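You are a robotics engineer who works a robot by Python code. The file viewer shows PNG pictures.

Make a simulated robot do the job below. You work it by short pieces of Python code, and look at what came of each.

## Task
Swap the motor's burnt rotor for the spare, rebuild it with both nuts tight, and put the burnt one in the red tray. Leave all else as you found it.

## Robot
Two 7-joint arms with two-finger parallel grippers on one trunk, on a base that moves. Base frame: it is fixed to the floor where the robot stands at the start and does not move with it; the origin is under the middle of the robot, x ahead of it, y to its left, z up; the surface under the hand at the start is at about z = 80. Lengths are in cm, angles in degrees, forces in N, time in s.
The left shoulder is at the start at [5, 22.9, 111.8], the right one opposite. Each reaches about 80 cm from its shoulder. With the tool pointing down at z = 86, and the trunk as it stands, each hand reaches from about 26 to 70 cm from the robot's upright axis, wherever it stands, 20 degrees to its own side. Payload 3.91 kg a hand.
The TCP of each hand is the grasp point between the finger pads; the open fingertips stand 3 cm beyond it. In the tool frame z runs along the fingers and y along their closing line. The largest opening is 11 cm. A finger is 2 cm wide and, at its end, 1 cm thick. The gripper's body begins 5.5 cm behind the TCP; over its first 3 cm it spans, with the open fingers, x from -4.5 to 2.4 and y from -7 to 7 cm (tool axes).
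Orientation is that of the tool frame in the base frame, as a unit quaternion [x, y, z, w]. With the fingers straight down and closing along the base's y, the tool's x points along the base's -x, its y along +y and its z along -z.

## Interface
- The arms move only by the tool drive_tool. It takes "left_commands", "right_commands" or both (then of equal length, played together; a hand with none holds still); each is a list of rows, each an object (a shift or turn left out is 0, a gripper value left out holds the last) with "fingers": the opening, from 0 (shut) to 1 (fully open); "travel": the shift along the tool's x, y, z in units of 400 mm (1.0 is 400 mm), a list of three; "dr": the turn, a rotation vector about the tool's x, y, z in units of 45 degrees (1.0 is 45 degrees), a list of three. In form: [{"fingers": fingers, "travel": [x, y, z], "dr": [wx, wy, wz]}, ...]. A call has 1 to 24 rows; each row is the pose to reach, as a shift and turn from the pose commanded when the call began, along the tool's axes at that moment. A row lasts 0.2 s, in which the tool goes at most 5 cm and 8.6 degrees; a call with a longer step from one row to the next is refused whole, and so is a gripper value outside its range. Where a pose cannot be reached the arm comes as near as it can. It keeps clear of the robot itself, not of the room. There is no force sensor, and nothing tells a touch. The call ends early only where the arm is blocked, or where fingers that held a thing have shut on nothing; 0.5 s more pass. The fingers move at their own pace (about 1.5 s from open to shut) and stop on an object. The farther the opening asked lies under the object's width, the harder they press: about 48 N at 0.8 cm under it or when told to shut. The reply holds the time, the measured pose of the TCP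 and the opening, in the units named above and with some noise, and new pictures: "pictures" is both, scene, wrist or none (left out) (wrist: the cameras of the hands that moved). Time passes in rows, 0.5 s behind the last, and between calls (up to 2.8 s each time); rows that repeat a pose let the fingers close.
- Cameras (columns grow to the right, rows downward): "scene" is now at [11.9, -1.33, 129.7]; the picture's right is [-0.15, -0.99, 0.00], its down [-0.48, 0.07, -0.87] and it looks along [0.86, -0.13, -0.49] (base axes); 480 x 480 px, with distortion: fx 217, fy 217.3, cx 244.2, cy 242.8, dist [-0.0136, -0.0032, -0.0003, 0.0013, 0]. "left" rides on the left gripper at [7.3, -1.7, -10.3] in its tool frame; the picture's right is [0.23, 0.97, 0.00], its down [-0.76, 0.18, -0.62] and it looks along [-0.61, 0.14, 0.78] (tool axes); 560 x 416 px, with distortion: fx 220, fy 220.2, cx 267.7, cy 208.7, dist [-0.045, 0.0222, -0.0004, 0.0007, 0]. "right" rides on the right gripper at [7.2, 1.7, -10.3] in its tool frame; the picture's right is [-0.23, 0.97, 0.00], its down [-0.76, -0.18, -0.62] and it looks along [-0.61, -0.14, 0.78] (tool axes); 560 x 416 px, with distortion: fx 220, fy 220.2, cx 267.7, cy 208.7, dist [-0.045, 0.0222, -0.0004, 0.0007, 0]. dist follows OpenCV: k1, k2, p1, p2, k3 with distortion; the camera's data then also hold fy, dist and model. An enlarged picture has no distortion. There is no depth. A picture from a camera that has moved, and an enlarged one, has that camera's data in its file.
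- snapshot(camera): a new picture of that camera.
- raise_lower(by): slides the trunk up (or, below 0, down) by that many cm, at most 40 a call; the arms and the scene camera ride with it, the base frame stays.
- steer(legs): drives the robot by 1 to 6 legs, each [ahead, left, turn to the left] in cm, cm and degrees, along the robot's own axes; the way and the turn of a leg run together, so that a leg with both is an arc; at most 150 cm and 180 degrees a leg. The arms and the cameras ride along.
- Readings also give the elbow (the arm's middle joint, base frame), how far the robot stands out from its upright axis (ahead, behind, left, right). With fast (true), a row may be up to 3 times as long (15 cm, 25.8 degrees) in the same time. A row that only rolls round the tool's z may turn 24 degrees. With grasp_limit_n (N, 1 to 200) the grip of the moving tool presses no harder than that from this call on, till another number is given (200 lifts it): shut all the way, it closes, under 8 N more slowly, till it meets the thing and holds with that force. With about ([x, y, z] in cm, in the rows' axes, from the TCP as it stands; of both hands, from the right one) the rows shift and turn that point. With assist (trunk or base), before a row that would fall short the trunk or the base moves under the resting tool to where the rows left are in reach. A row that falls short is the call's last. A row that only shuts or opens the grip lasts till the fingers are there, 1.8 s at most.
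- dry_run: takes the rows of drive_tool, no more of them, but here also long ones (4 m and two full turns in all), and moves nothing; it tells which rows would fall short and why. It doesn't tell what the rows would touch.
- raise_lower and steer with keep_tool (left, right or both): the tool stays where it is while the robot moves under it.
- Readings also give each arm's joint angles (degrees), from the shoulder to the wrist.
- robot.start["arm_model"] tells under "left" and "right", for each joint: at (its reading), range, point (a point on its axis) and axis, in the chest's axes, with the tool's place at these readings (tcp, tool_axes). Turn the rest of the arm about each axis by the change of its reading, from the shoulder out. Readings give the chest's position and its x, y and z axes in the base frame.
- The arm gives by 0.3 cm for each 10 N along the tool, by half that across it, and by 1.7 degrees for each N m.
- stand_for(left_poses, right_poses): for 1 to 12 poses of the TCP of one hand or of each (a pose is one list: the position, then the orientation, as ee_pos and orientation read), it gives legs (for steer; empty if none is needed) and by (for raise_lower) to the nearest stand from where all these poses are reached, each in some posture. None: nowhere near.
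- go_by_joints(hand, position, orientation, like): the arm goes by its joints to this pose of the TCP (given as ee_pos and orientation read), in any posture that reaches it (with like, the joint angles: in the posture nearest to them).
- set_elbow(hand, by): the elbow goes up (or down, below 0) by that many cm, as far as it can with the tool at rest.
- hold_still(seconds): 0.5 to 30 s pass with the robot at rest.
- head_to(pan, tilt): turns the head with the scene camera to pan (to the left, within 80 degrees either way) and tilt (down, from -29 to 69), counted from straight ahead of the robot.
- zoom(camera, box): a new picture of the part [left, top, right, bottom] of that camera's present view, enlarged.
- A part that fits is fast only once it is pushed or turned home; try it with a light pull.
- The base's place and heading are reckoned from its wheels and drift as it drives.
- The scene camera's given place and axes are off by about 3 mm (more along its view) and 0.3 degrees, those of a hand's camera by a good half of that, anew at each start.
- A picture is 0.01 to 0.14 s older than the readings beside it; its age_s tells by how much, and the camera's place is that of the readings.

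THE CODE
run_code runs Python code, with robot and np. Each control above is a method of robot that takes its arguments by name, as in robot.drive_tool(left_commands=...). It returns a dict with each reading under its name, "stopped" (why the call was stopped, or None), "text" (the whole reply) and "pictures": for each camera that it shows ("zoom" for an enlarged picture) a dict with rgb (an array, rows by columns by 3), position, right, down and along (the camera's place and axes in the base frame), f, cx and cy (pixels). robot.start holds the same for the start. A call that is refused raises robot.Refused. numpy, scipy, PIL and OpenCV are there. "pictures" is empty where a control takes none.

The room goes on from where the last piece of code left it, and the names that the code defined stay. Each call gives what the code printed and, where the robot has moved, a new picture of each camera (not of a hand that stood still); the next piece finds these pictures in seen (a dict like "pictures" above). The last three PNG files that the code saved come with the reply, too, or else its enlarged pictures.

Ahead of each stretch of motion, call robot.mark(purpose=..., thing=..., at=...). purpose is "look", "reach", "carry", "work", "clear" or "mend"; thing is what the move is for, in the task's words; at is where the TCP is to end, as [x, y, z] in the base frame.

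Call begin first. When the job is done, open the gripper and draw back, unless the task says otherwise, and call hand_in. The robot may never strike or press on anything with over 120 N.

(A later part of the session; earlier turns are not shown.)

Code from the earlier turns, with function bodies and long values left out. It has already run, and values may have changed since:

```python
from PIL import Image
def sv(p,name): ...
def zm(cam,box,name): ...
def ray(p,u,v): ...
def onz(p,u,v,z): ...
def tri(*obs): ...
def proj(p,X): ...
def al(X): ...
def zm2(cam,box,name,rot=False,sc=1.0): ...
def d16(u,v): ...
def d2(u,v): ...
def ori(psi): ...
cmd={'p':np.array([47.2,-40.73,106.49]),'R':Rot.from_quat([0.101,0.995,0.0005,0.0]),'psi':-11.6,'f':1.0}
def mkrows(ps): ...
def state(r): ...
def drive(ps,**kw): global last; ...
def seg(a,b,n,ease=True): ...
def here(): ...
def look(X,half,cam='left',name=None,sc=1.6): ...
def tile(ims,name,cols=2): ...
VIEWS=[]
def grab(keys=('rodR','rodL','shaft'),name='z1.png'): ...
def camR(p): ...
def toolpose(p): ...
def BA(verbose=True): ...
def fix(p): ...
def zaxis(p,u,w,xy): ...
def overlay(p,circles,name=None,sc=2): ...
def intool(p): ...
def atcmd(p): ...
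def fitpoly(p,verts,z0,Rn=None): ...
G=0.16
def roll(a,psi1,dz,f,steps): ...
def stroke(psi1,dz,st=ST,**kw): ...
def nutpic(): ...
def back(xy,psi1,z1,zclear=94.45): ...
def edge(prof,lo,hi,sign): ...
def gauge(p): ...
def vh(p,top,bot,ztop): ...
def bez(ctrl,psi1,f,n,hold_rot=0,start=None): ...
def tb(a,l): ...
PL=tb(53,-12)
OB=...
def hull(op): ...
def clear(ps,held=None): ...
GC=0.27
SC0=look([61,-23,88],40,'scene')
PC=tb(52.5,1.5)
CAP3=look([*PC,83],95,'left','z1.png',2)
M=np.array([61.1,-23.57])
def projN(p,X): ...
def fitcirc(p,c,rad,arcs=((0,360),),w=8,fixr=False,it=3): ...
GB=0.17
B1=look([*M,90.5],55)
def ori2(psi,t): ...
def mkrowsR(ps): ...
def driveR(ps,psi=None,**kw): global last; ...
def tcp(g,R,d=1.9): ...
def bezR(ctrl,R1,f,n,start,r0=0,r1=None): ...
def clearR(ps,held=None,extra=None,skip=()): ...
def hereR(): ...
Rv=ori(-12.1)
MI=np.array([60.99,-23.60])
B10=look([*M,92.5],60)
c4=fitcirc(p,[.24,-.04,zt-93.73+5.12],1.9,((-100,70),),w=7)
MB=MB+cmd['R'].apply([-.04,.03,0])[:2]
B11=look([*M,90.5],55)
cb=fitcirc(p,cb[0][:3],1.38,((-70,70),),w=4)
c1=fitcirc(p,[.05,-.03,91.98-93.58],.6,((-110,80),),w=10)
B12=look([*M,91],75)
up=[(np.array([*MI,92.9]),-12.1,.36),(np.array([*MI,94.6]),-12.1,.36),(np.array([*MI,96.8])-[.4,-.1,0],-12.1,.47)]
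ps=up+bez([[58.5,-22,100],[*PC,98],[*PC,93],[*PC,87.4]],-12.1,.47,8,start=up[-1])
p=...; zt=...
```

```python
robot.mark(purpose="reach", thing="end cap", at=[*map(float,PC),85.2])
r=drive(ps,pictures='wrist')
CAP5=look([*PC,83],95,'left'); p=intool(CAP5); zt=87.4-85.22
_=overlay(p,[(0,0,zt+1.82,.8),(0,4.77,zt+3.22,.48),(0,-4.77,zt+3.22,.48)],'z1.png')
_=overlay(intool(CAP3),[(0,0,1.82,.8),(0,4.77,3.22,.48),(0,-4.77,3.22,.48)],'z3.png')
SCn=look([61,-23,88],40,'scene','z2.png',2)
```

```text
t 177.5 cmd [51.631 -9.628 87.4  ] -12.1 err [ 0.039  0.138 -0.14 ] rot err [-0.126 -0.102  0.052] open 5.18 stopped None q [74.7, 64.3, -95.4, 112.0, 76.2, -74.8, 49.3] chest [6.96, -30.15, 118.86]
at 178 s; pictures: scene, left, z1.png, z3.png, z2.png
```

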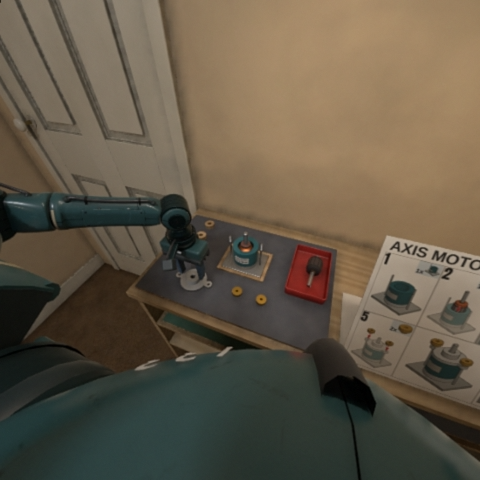

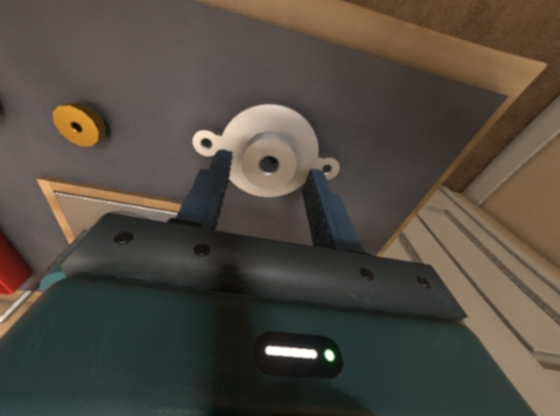

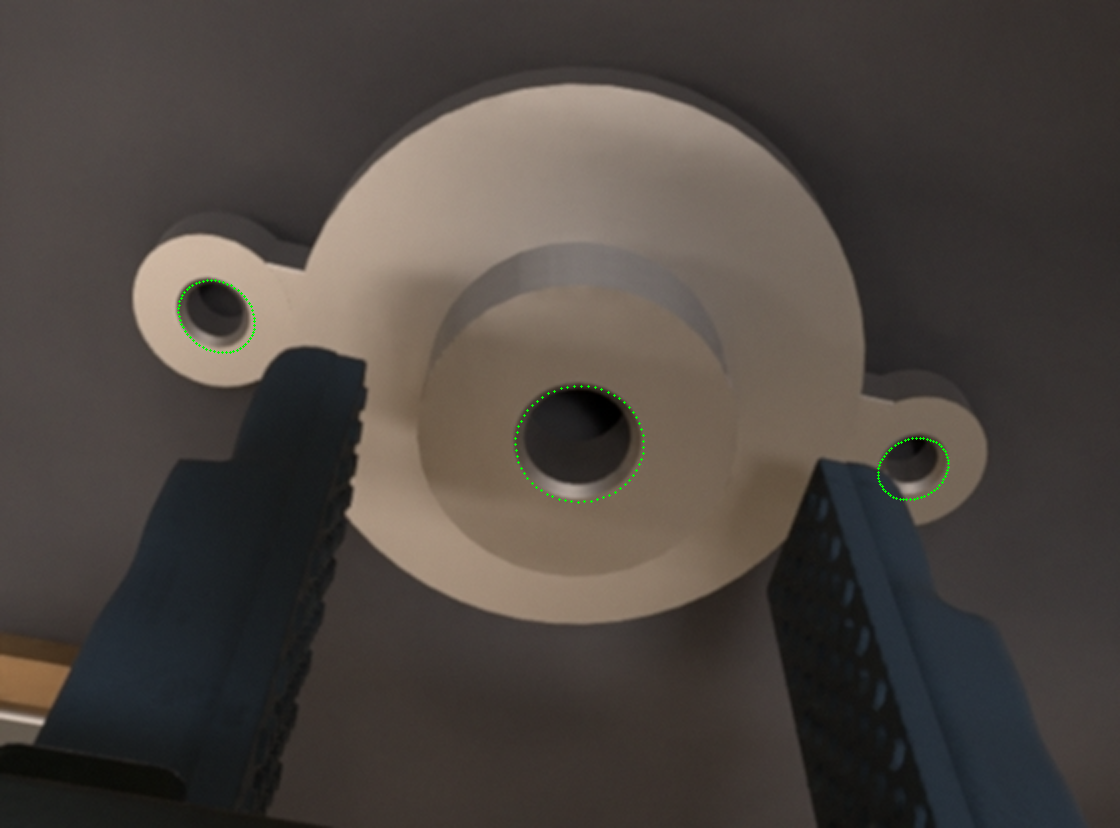

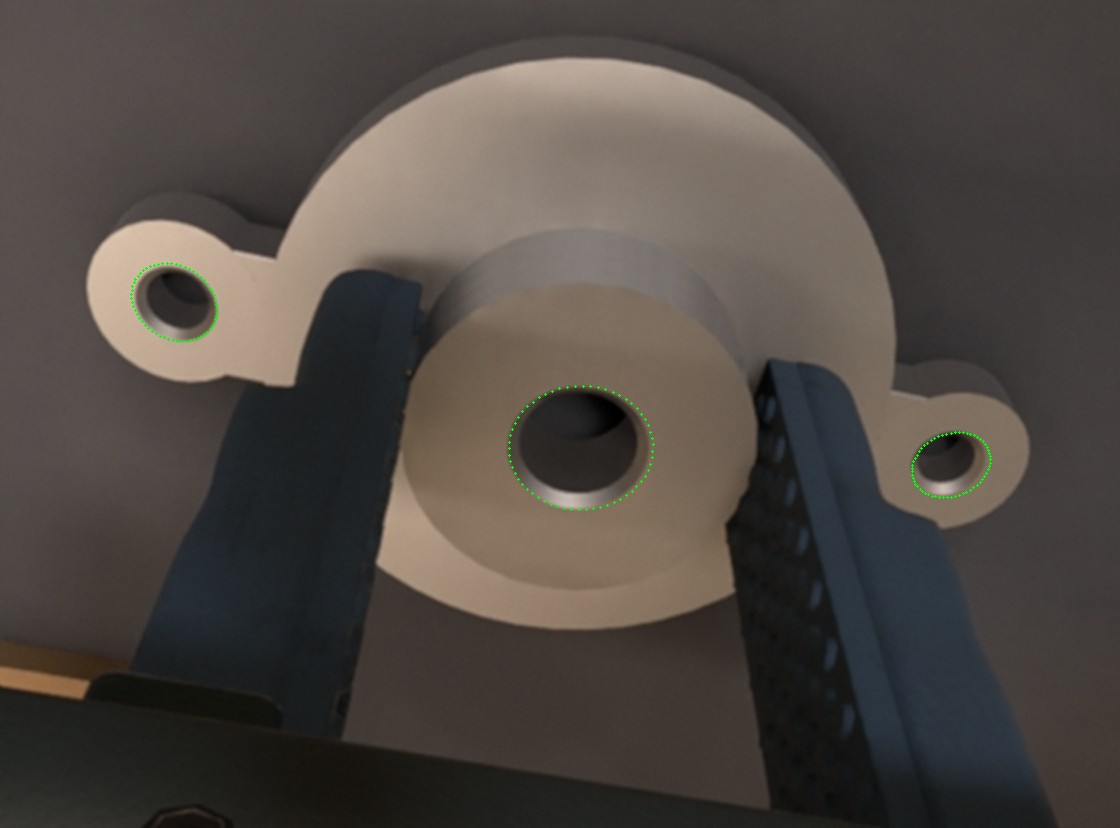

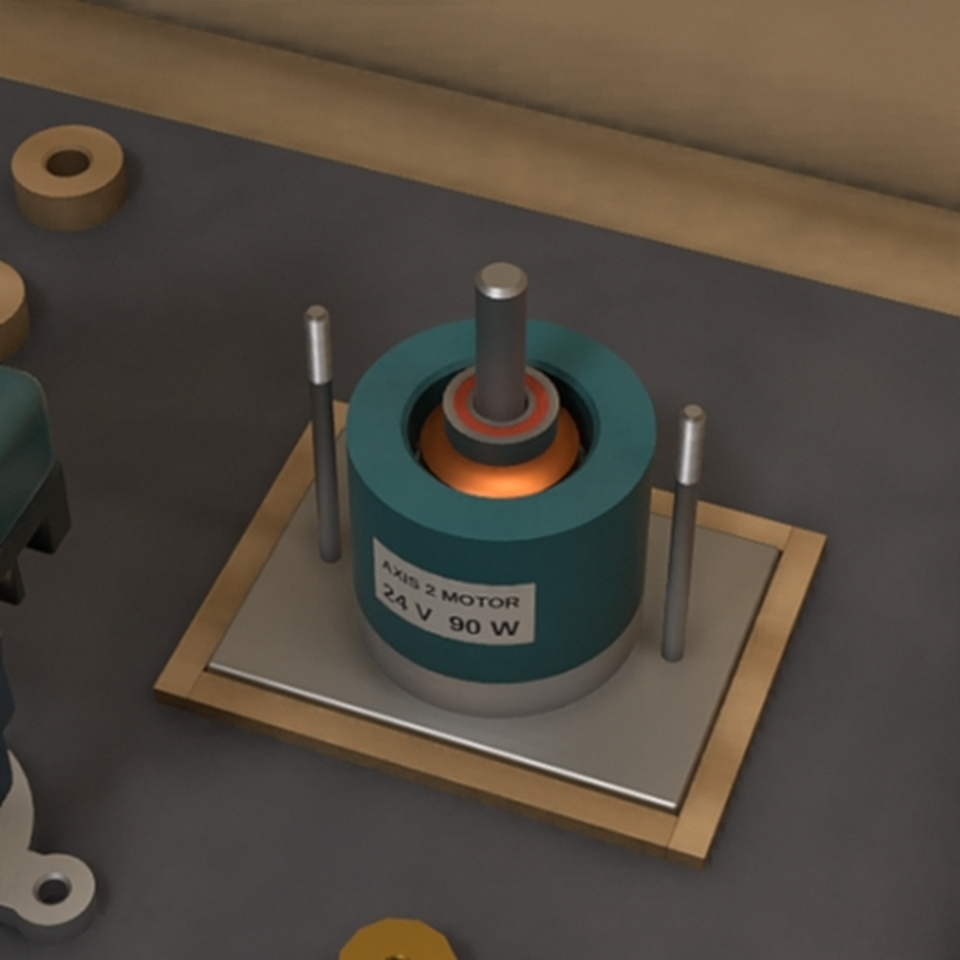

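```python
g=PC+cmd['R'].apply([.02,-.02,0])[:2]
r=drive([(np.array([*g,z]),-12.1,.47) for z in (86.7,85.7,85.25)])
r=drive([(cmd['p'],-12.1,GC)])
OB.pop('cap')
CAPH=np.array([[rr*np.cos(t),y+rr*np.sin(t),4.05] for y,rr in ((0,3.8),(0,3),(0,2),(0,1),(4.77,1.05),(-4.77,1.05)) for t in np.linspace(0,6.28,32)])
MC=np.array([61.04,-23.62])
ps=bezR([[*g,97],[54,-14,102],[*MC,102],[*MC,98.6]],Rv,GC,12,hereR())
robot.mark(purpose="carry", thing="end cap", at=[*map(float,MC),92.9])
if r['left_opening']>3.5 and clearR(ps,4,CAPH)>0.5:
    r=driveR(ps,psi=-12.1,pictures='wrist')
    CAP6=look([*M,93],95,'left'); p=intool(CAP6); zt=98.6
    _=overlay(p,[(0,0,1.85,.8),(0,4.77,3.25,.48),(0,-4.77,3.25,.48),(0,-4.77,zt-90.95,.2),(0,0,zt-88.85,3.73)],'z1.png')
    SC=look([61,-23.5,92],30,'scene','z2.png',2)
```

```text
t 178.6 cmd [51.608 -9.644 85.25 ] -12.1 err [ 0.062 -0.036 -0.05 ] rot err [-0.126 -0.102  0.052] open 5.18 stopped None q [74.4, 63.1, -98.7, 110.5, 74.8, -71.5, 49.9] chest [6.91, -30.13, 118.81]
t 179.1 cmd [51.608 -9.644 85.25 ] -12.1 err [ 0.082 -0.026 -0.06 ] rot err [ 0.102 -0.126 -0.074] open 3.91 stopped None q [74.4, 63.1, -98.7, 110.5, 74.7, -71.6, 50.0] chest [6.92, -30.13, 118.81]
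{'body': 5.54, 'rodR': 3.6, 'PR': 13.23, 'rodL': 3.6, 'PL': 6.24, 'ring': 13.27, 'shaft': 0.84, 'brg': 4.95} max step [3.257 0.   ] zmin 81.43
t 182.0 cmd [ 61.04 -23.62  98.6 ] err [ 0.09 -0.13  0.15] rot [-0.012 -0.114 -0.074] open 3.91 None [88.6, 35.5, -90.1, 86.7, 88.8, -89.0, 50.7] elbow [45.68, 2.05, 118.28]
at 182 s; pictures: scene, left, z1.png, z2.png
```

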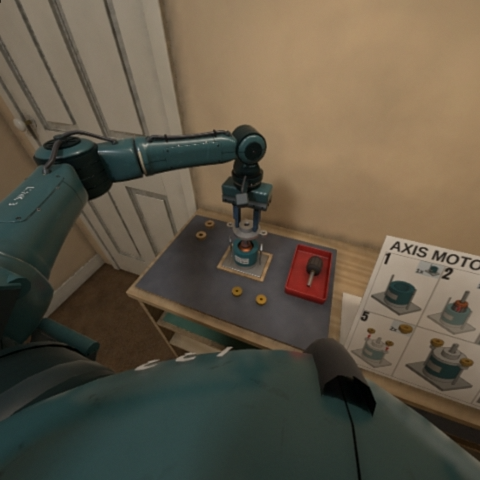

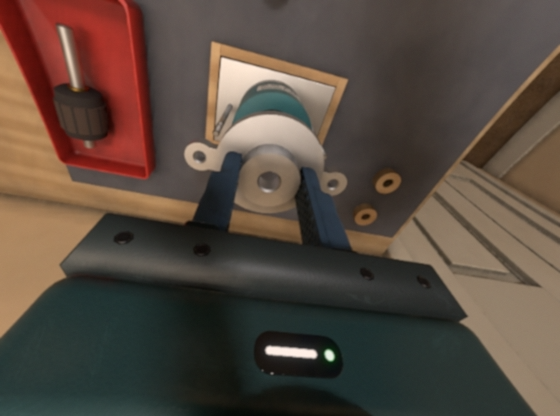

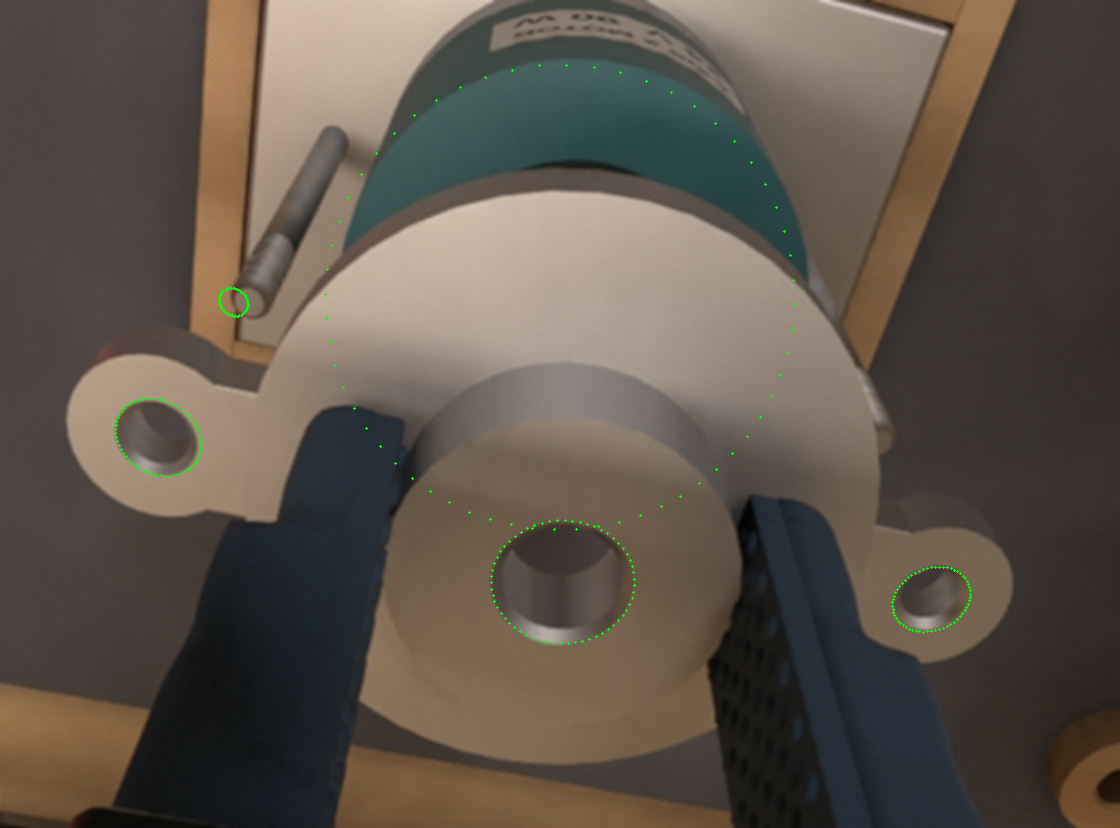

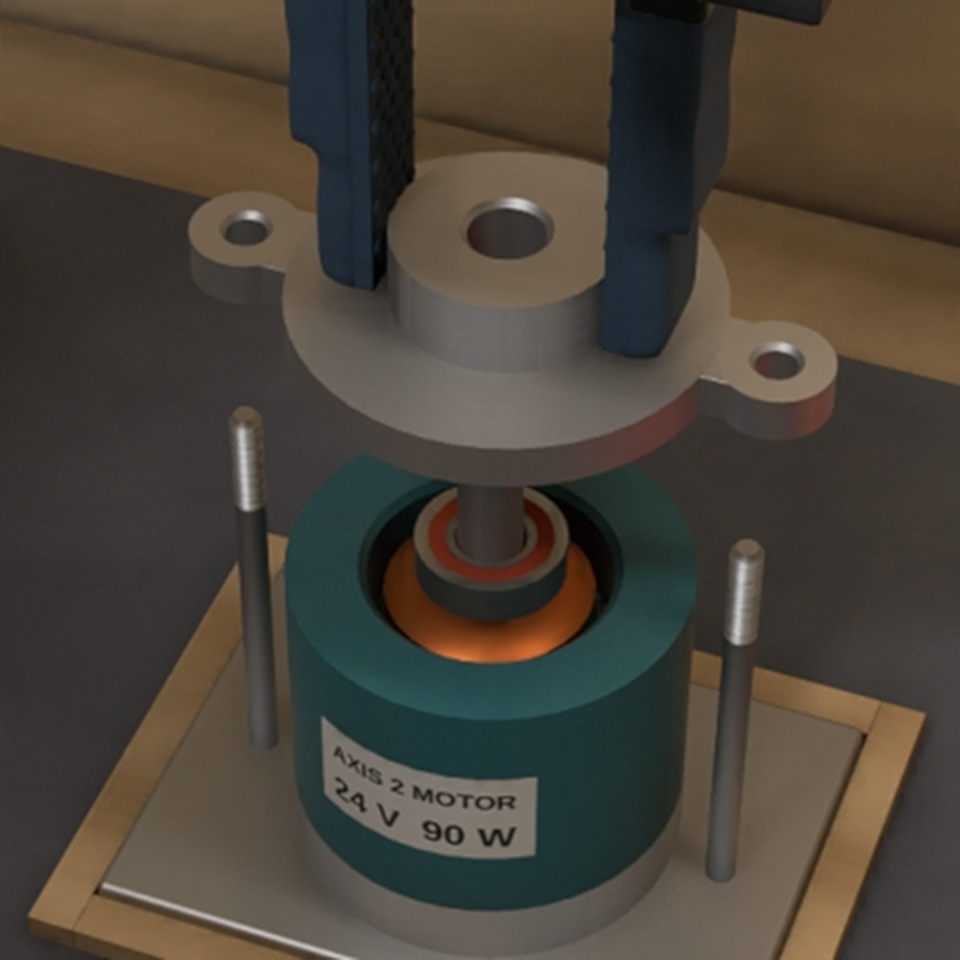

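```python
p=intool(CAP6)
e=onz(p,*d2(251,302),98.7-90.95)-[0,-4.75,0]; co=fitcirc(p,[.1,.2,98.7-88.85],3.73,((-70,40),),w=5); print(e,co,fix(CAP6)['t'])
MC=MC+cmd['R'].apply([.02,.15,0])[:2]; print(MC)
r=drive([(np.array([*MC,z]),-12.1,GC) for z in (98.1,97.5,97.0,96.6,96.2,95.7,95.3)],pictures='wrist')
CAP7=look([*M,92],95,'left'); p=intool(CAP7); zt=95.3; print(fix(CAP7)['t'])
_=overlay(p,[(0,0,1.85,.8),(0,4.77,3.25,.48),(0,-4.77,3.25,.48),(0,0,zt-93.73,.46),(0,-4.77,zt-81.8,.3),(0,0,zt-88.85,3.73)],'z1.png')
SC=look([61,-23.5,92],30,'scene','z2.png',2)
```

```text
[0.016 0.21  7.75 ] (array([0.059, 0.202, 9.85 , 3.776]), 0.95) [ 61.299 -23.712  98.748]
[ 61.052 -23.469]
t 183.7 cmd [ 61.052 -23.469  95.3  ] -12.1 err [ 0.088 -0.081 -0.04 ] rot err [-0.012 -0.114 -0.074] open 3.91 stopped None q [85.2, 35.6, -91.1, 86.2, 86.2, -85.8, 50.3] chest [6.99, -30.21, 118.72]
[ 61.273 -23.544  95.296]
at 184 s; pictures: scene, left, z1.png, z2.png
```

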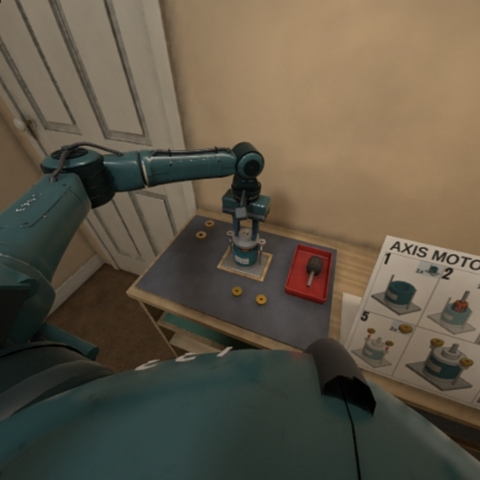

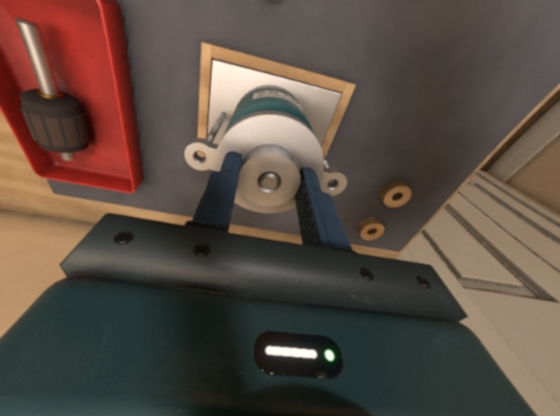

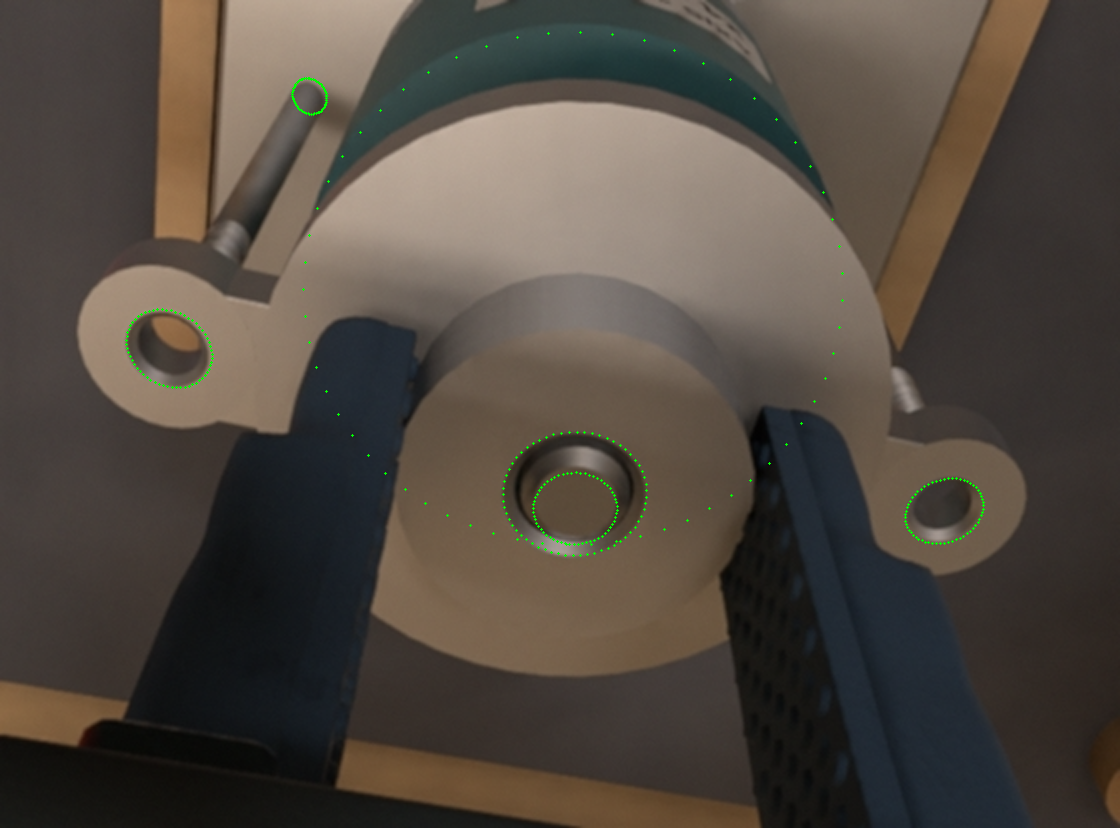

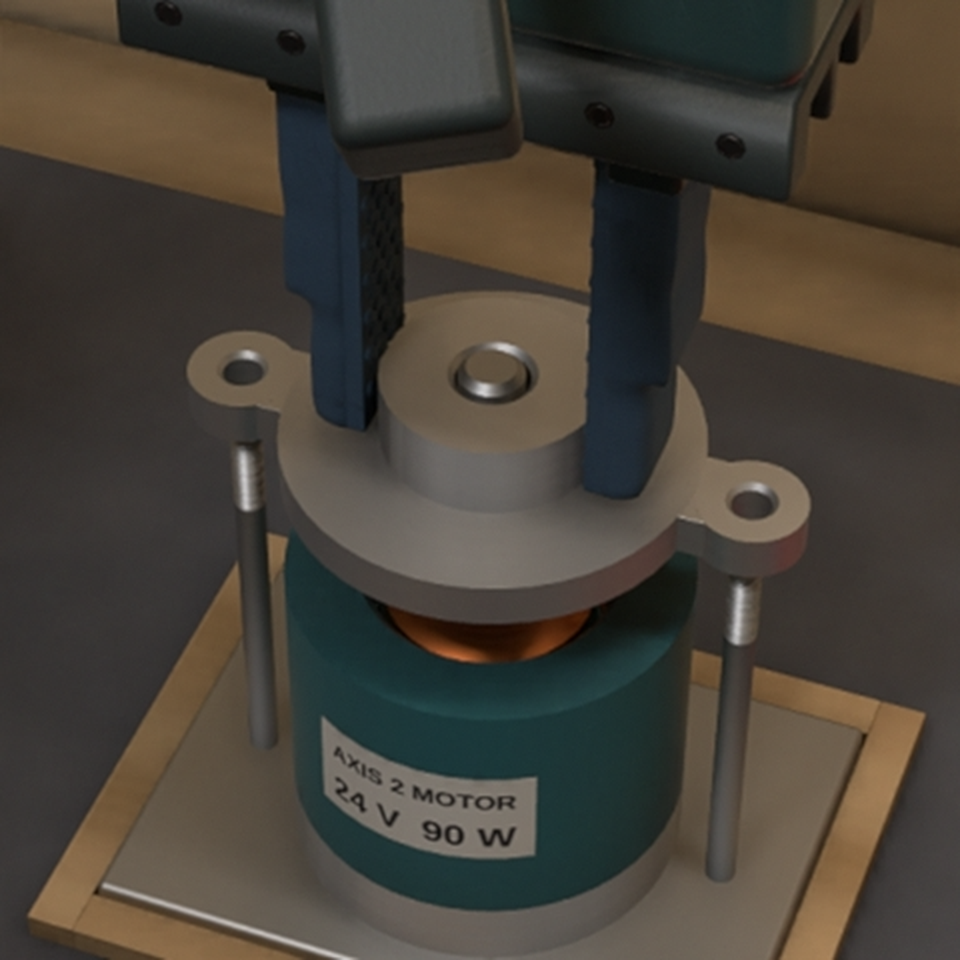

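```python
robot.mark(purpose="work", thing="end cap", at=[*map(float,MC),92.9])
MC=MC+cmd['R'].apply([.02,0,0])[:2]
r=drive([(np.array([*MC,z]),-12.1,GC) for z in (95.0,94.7,94.4,94.0)])
if r['left_ee_pos'][2]<94.35 and not r['stopped']:
    r=drive([(np.array([*MC,z]),-12.1,GC) for z in (93.7,93.4,93.1,92.85,92.62)],pictures='wrist')
CAP8=look([*M,90.5],95,'left','z1.png',2); print(fix(CAP8)['t'])
SC=look([61,-23,88],40,'scene'); tile([SC['rgb'],SC0['rgb']],'z2.png')
Image.open('z2.png').resize((1728,864),Image.LANCZOS).save('z2.png')
```

```text
t 184.9 cmd [ 61.032 -23.465  94.   ] -12.1 err [ 0.198 -0.035  0.12 ] rot err [-0.354 -0.078  0.04 ] open 3.91 stopped None q [83.9, 35.8, -91.3, 86.1, 85.3, -84.5, 50.2] chest [6.99, -30.24, 118.72]
t 186.0 cmd [ 61.032 -23.465  92.62 ] -12.1 err [0.068 0.155 0.2  ] rot err [ 0.102 -0.126 -0.074] open 3.91 stopped None q [82.6, 35.4, -91.7, 85.5, 84.3, -83.5, 50.1] chest [6.96, -30.22, 118.73]
[ 61.17  -23.477  92.958]
at 186 s; pictures: scene, left, z1.png, z2.png
```

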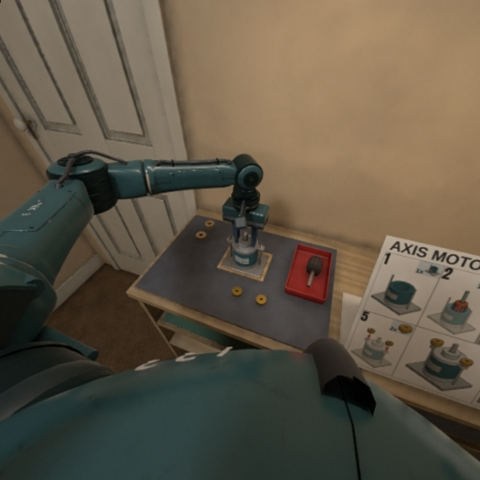

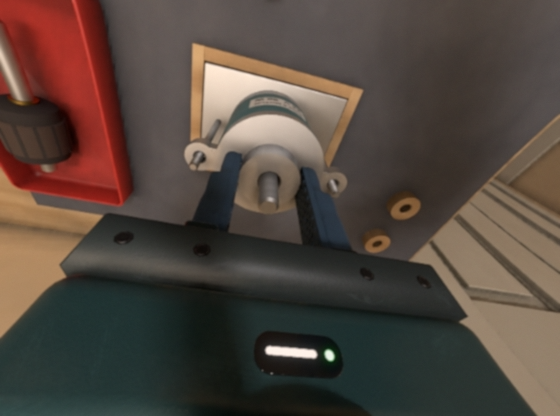

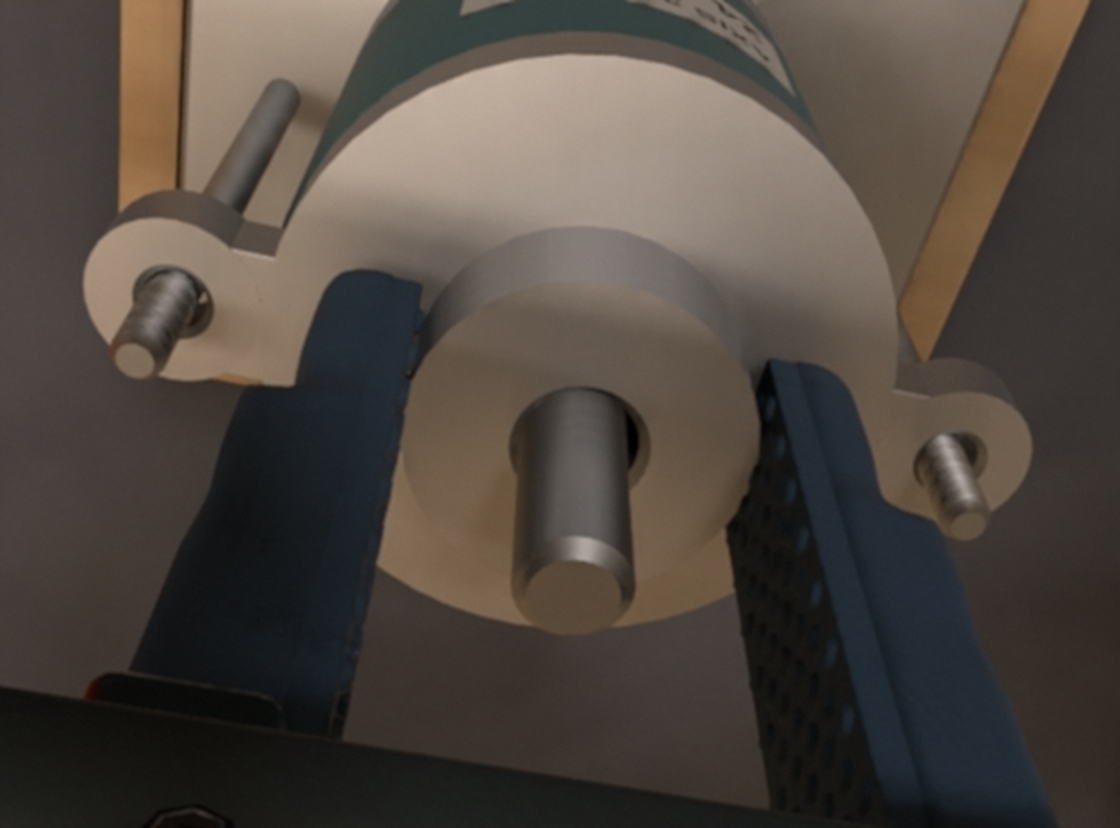

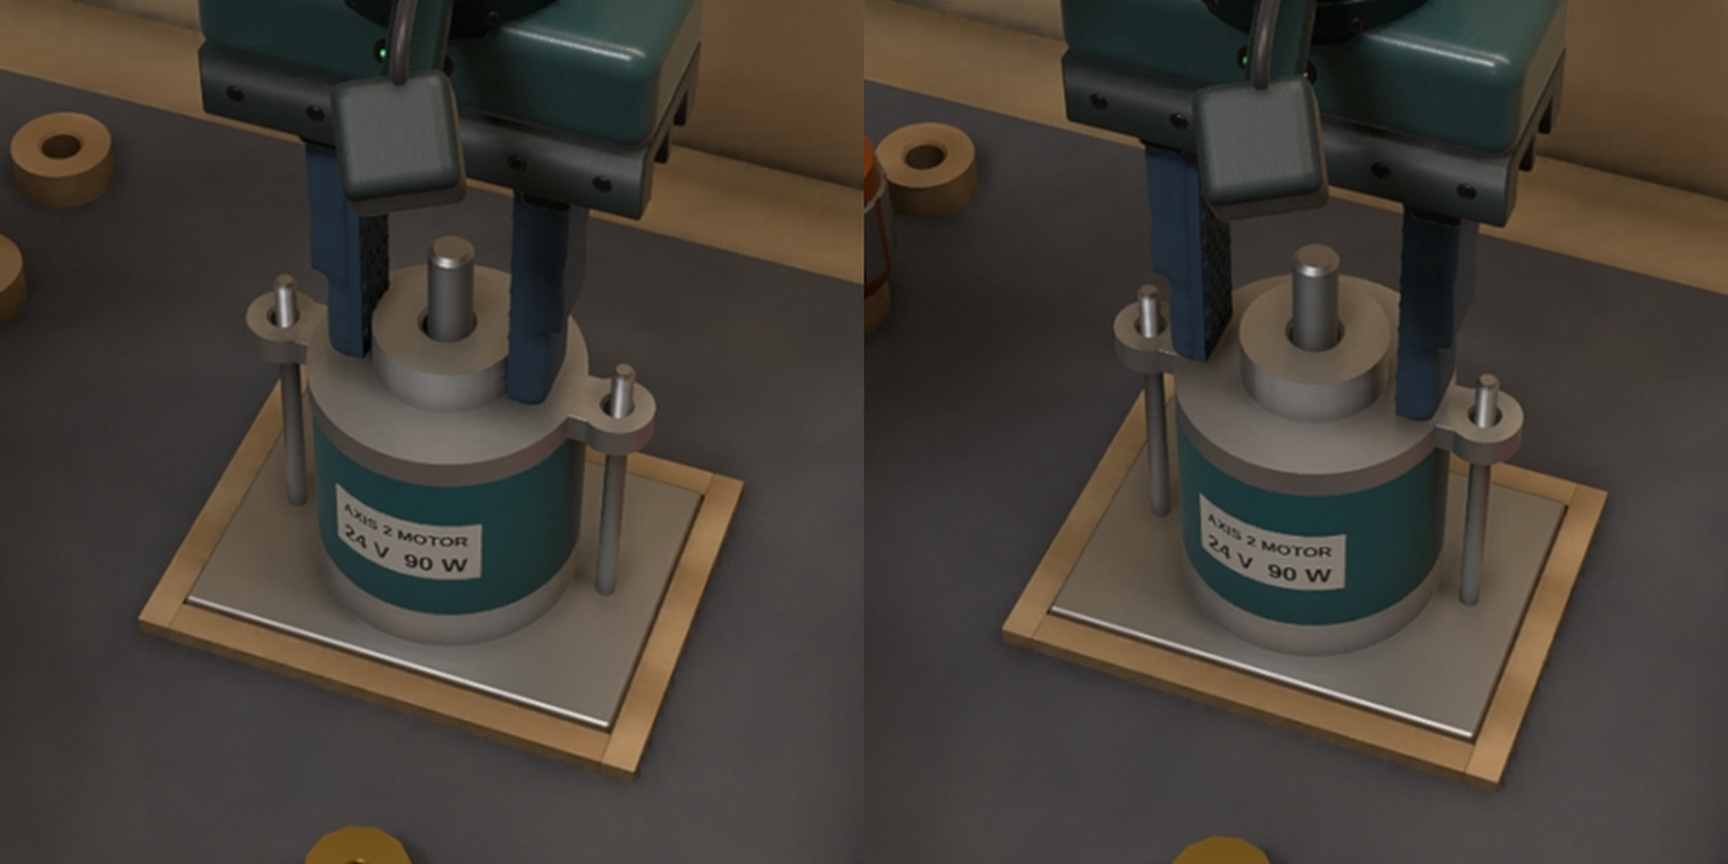

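```python
robot.mark(purpose="clear", thing="end cap", at=[61.0,-23.5,98])
MC=MC+cmd['R'].apply([0,-.07,0])[:2]
r=drive([(np.array([*MC,92.9]),-12.1,GC),(np.array([*MC,92.9]),-12.1,.47)])
CAP9=look([*M,90.5],95,'left','z3.png',2)
OB['body']=(*M,3.85,89.7); OB['boss']=(*M,2,91.1); OB.pop('brg')
up=[(np.array([*MC,93.8]),-12.1,.47),(np.array([*MC,95.6])-[.2,0,0],-12.1,.47)]
ps=up+bez([[58.5,-23,100],[*PL,98],[*PL,92],[*PL,86.6]],33,.36,9,hold_rot=2,start=up[-1])
if clear(ps)>0.3:
    robot.mark(purpose="reach", thing="left nut", at=[*map(float,PL),84.8])
    r=drive(ps,pictures='wrist')
    a=look([*PL,82.7],47); _=overlay(intool(a),[(0,0,86.6-82.68,1.39),(0,0,86.6-82.68,.38)],'z1.png')
```

```text
t 186.7 cmd [ 61.018 -23.533  92.9  ] -12.1 err [-0.028  0.083 -0.04 ] rot err [ 0.102 -0.126 -0.074] open 5.22 stopped None q [82.7, 35.4, -91.7, 85.9, 84.3, -83.7, 50.4] chest [6.98, -30.21, 118.72]
{'body': 0.43, 'rodR': 0.8, 'PR': 3.11, 'rodL': 0.87, 'PL': 1.07, 'ring': 15.84, 'shaft': 1.25, 'boss': 0.57}
t 189.3 cmd [ 49.267 -22.929  86.6  ] 33.0 err [ 0.063 -0.001 -0.23 ] rot err [ 0.252 -0.045  0.102] open 3.92 stopped None q [75.1, 42.5, -97.0, 110.1, 73.4, -78.1, 114.8] chest [6.88, -30.12, 118.61]
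at 189 s; pictures: scene, left, z3.png, z1.png
```

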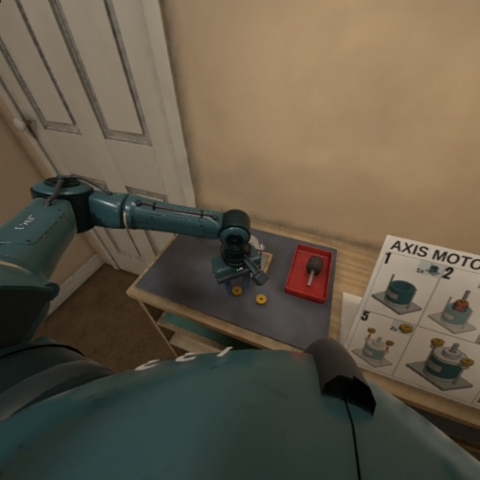

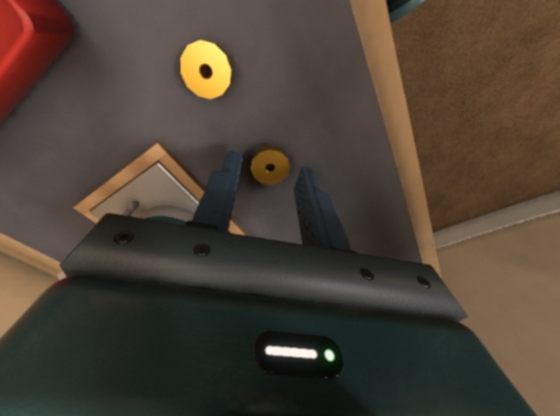

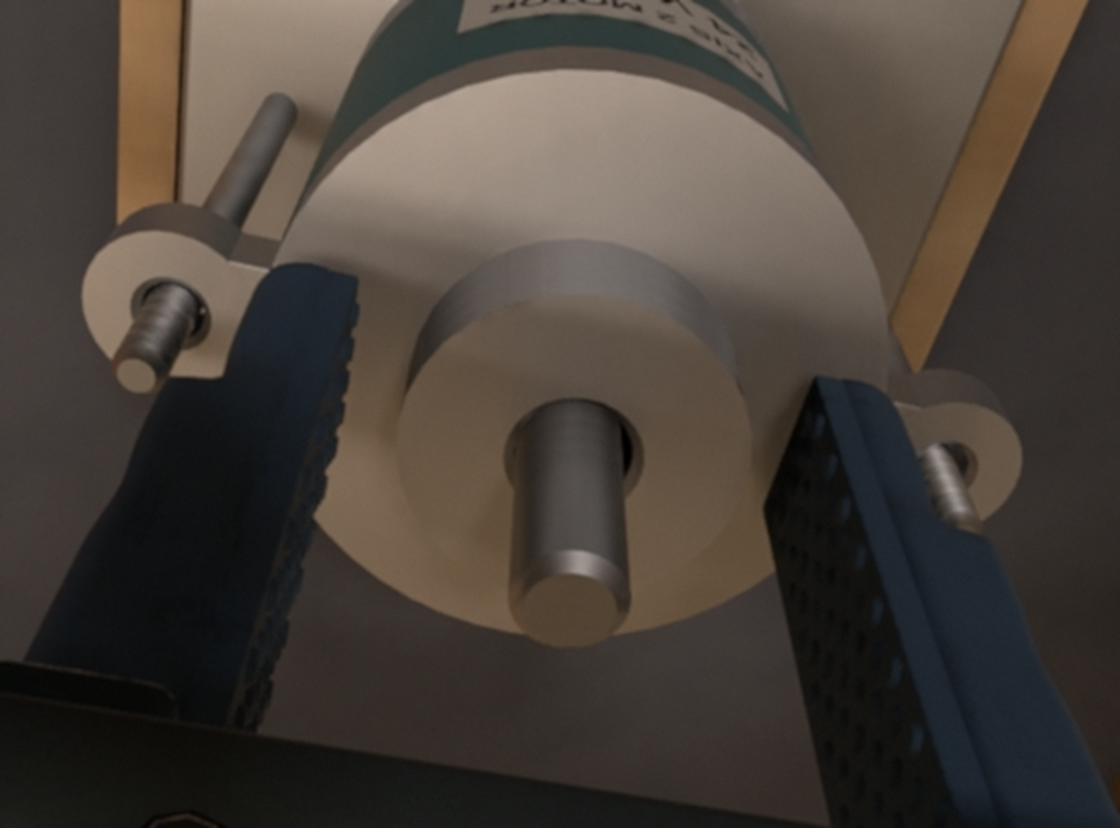

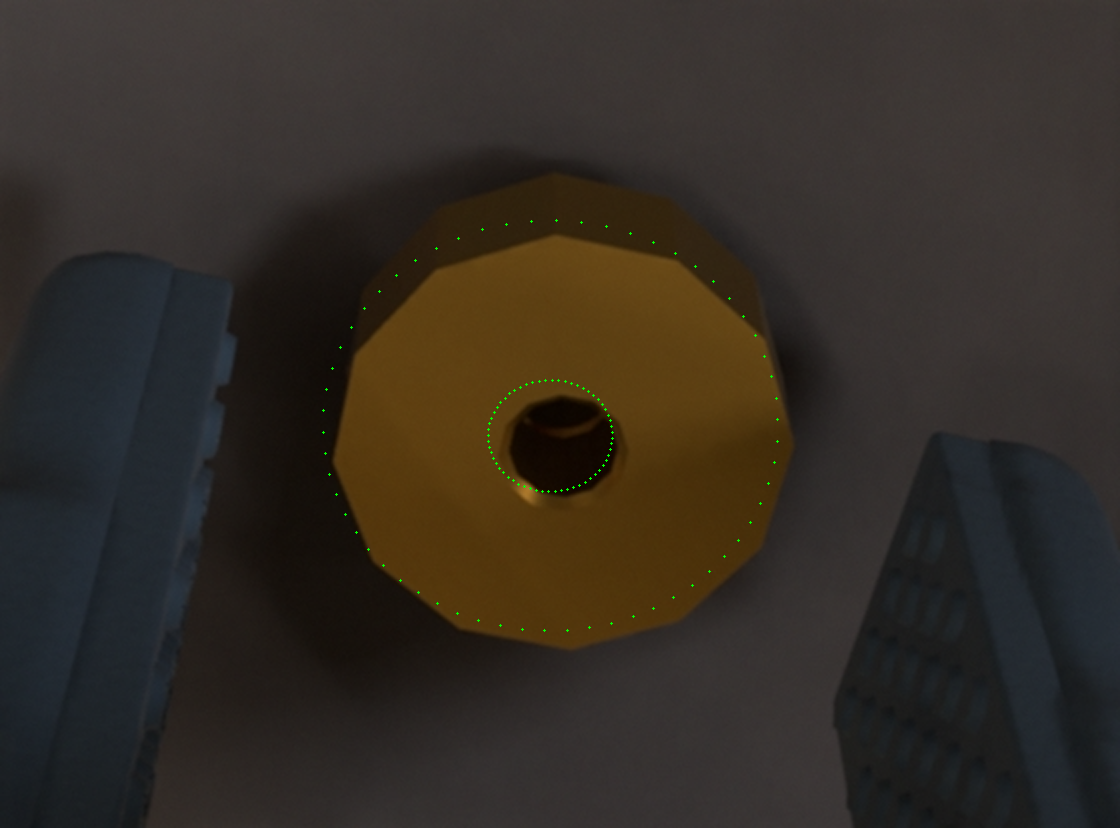

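```python
vv=[d2(*x) for x in [(556,235),(678,260),(765,338),(794,444),(763,546),(679,622),(570,650),(459,628),(373,561),(334,463),(355,354),(437,269)]]
print(fitpoly(intool(a),vv,3.9,1.39))
g=PL+cmd['R'].apply([-.02,.06,0])[:2]
r=drive([(np.array([*g,z]),33,.36) for z in (86.0,85.2,84.85)])
r=drive([(cmd['p'],33,G)]); pics=[nutpic()]; print(gauge(pics[-1]))
OB.pop('PL'); NL=np.array([62.08,-18.87]); OB['rodL']=(*NL,.3,91)
ps=bez([[*g,96],[54,-16.5,100],[*NL,100.5],[*NL,97.4]],93,G,11,hold_rot=1)
ps[0]=(ps[0][0],33,G); ps[1]=(ps[1][0],41,G); ps[2]=(ps[2][0],49,G)
robot.mark(purpose="carry", thing="left nut", at=[*map(float,NL),93.7])
if r['left_opening']>2.3 and clear(ps,2.7)>0.5:
    r=drive(ps,pictures='wrist')
    a=look([*NL,92],47); zt=97.4; print(fix(a)['t'])
    _=overlay(intool(a),[(0,0,2.11,1.39),(0,0,2.11,.38),(0,0,zt-90.95,.2),(0,0,zt-89.7,.48)],'z1.png')
    v=grab(('rodR','shaft'),'z3.png')
    SC=look([61.5,-21,92],25,'scene','z2.png',1.5)
```

```text
(array([ 0.058,  0.068,  3.627, -0.271,  1.39 ]), np.float64(0.79072283001301))
t 190.2 cmd [ 49.251 -22.868  84.85 ] 33 err [-0.081 -0.002 -0.11 ] rot err [ 0.252 -0.045 -0.008] open 3.92 stopped None q [73.3, 42.1, -97.8, 109.0, 71.6, -76.5, 114.6] chest [6.88, -30.13, 118.61]
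t 191.0 cmd [ 49.251 -22.868  84.85 ] 33 err [-0.071 -0.012 -0.1  ] rot err [ 0.142 -0.077 -0.008] open 2.6 stopped None q [73.3, 42.1, -97.8, 109.0, 71.6, -76.5, 114.6] chest [6.88, -30.13, 118.61]
(281, np.float64(76.6), np.float64(329.3), np.float64(130.7))
{'body': 1.47, 'rodR': 3.5, 'PR': 3.33, 'rodL': 3.56, 'ring': 16.15, 'shaft': 2.81, 'boss': 2.6}
t 193.7 cmd [ 62.08 -18.87  97.4 ] 93 err [ 0.28  0.28 -0.16] rot err [ 0.087 -0.241  0.079] open 2.6 stopped None q [85.4, 42.1, -87.4, 87.3, 86.5, -89.4, 149.8] chest [6.88, -30.13, 118.57]
[ 62.243 -18.593  97.372]
6 ['rodR', 'shaft']
at 194 s; pictures: scene, left, z1.png, z3.png, z2.png
```

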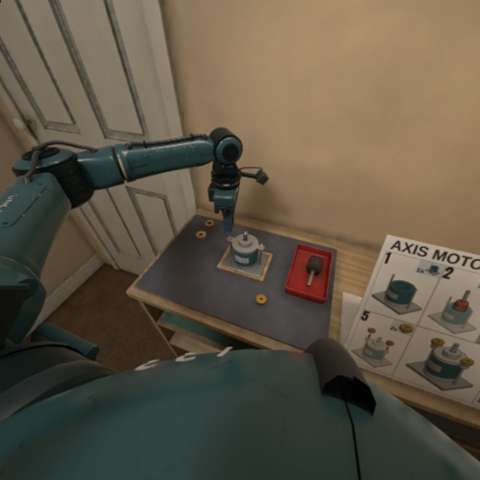

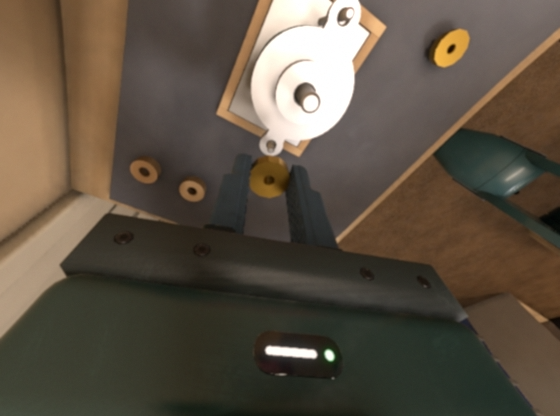

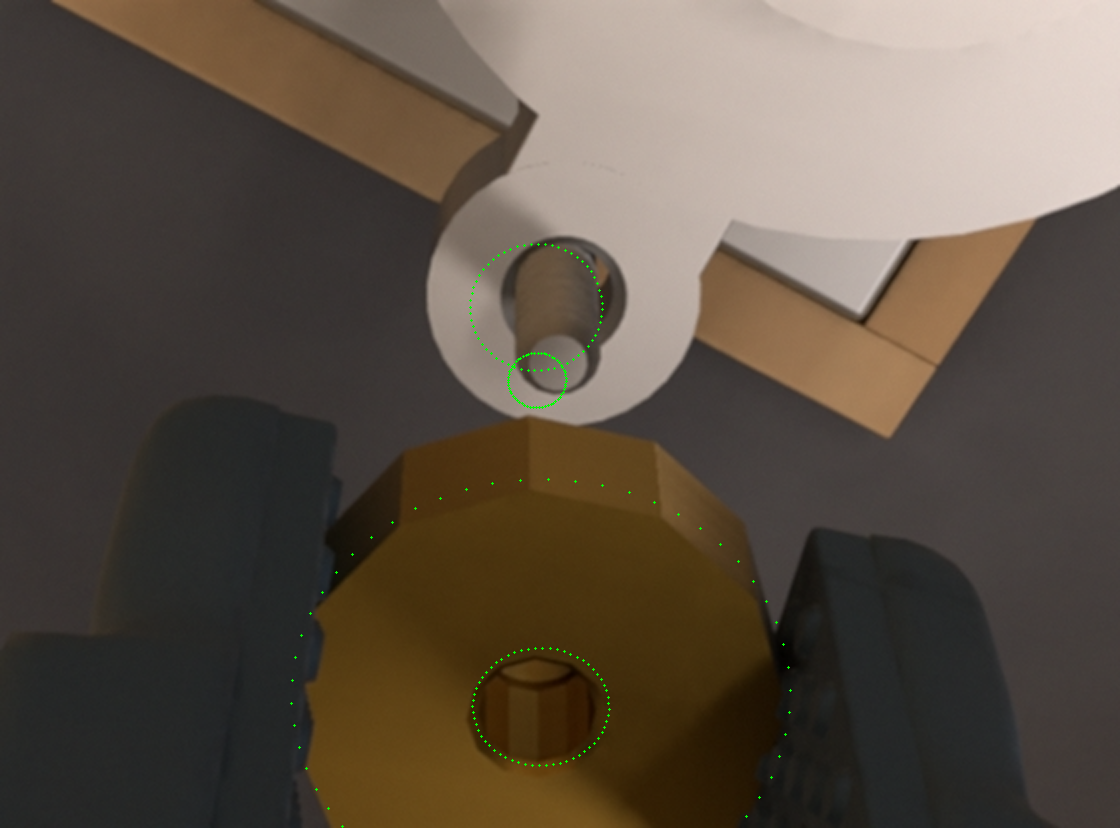

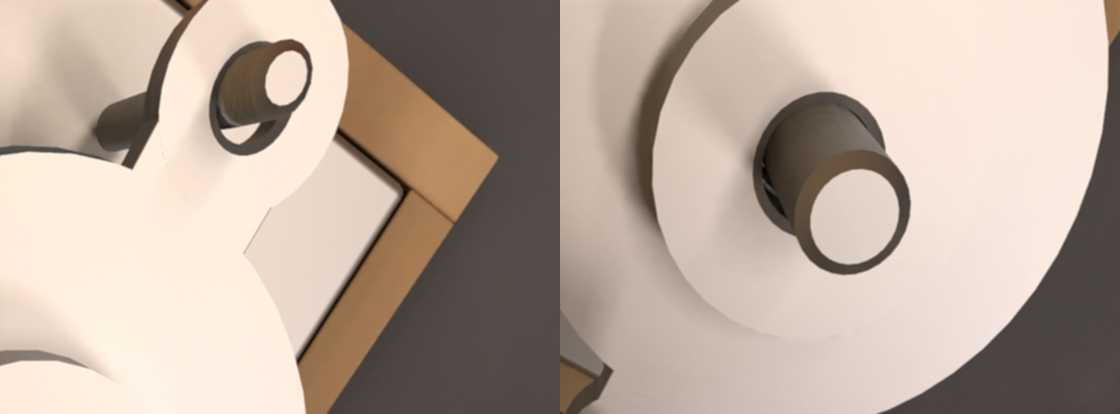

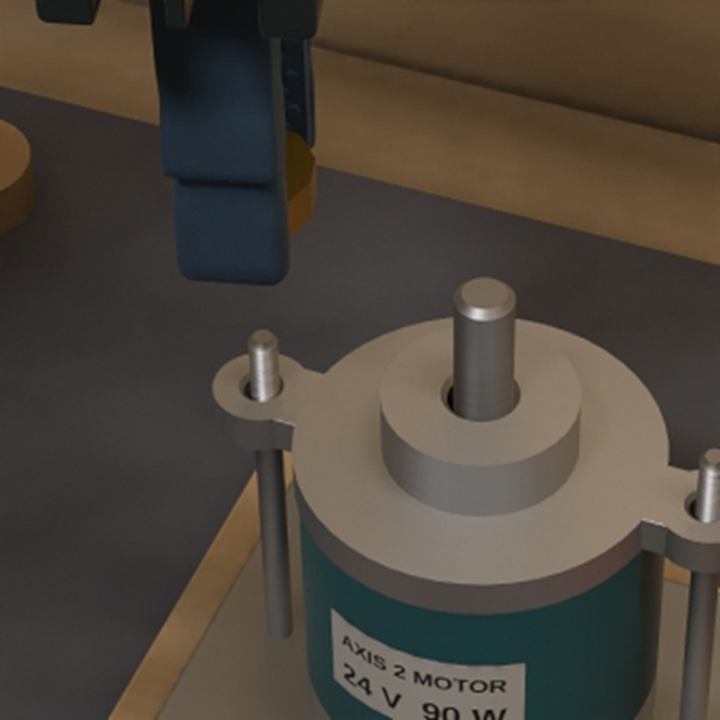

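```python
v=VIEWS[6]
for dz in (-.2,-.1,0,.1):
    zt=97.4+dz
    l=onz(intool(a),*d2(558,363),zt-90.95); rr=onz(intool(v['rodR']),286,78,zt-90.95); s=onz(intool(v['shaft']),855-560,217,zt-93.73)
    print(dz,l,np.linalg.norm(l-rr),(l+rr)/2-s)
for z in (2.0,2.1): print(onz(intool(a),*d2(537,715),z))
```

```text
-0.2 [0.24 0.09 6.25] 9.439204721548725 [ 0.005 -0.058  2.78 ]
-0.1 [0.198 0.101 6.35 ] 9.496176966017916 [ 0.008 -0.062  2.78 ]
0 [0.155 0.113 6.45 ] 9.5531492104871 [ 0.011 -0.066  2.78 ]
0.1 [0.113 0.124 6.55 ] 9.61012145495628 [ 0.014 -0.07   2.78 ]
[ 0.013 -0.024  2.   ]
[-0.046 -0.009  2.1  ]
at 194 s; pictures: none, as the robot has not moved
```

```python
NLc=NL+cmd['R'].apply([.16,.12,0])[:2]; print(NLc)
r=drive([(np.array([*NLc,z]),93,G) for z in (96.7,95.6,94.8)])
v=grab(('rodR','shaft'),'z3.png')
def shaft_tool(p,zt,guess):
    return fitcirc(intool(p),[*guess,zt-93.73],.46,w=14)
c=shaft_tool(v['shaft'],94.8,s[:2]-[.16,.12]); e=c[0][:2]-s[:2]+l[:2]*0+np.array([.113,.124])
print(c,'rod in tool',e,fix(v['shaft'])['t'])
SC=look([61.5,-21,92],25,'scene','z2.png',1.5)
```

```text
[ 61.969 -19.036]
t 194.7 cmd [ 61.969 -19.036  94.8  ] 93 err [ 0.051  0.016 -0.04 ] rot err [ 0.004 -0.162 -0.   ] open 2.6 stopped None q [82.7, 41.6, -88.1, 87.1, 84.5, -86.8, 150.2] chest [6.89, -30.13, 118.57]
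7 ['rodR', 'shaft']
(array([4.461, 1.218, 1.07 , 0.499]), 0.82) rod in tool [-0.17  -0.084] [ 62.14  -18.981  94.754]
at 195 s; pictures: scene, left, z3.png, z2.png
```

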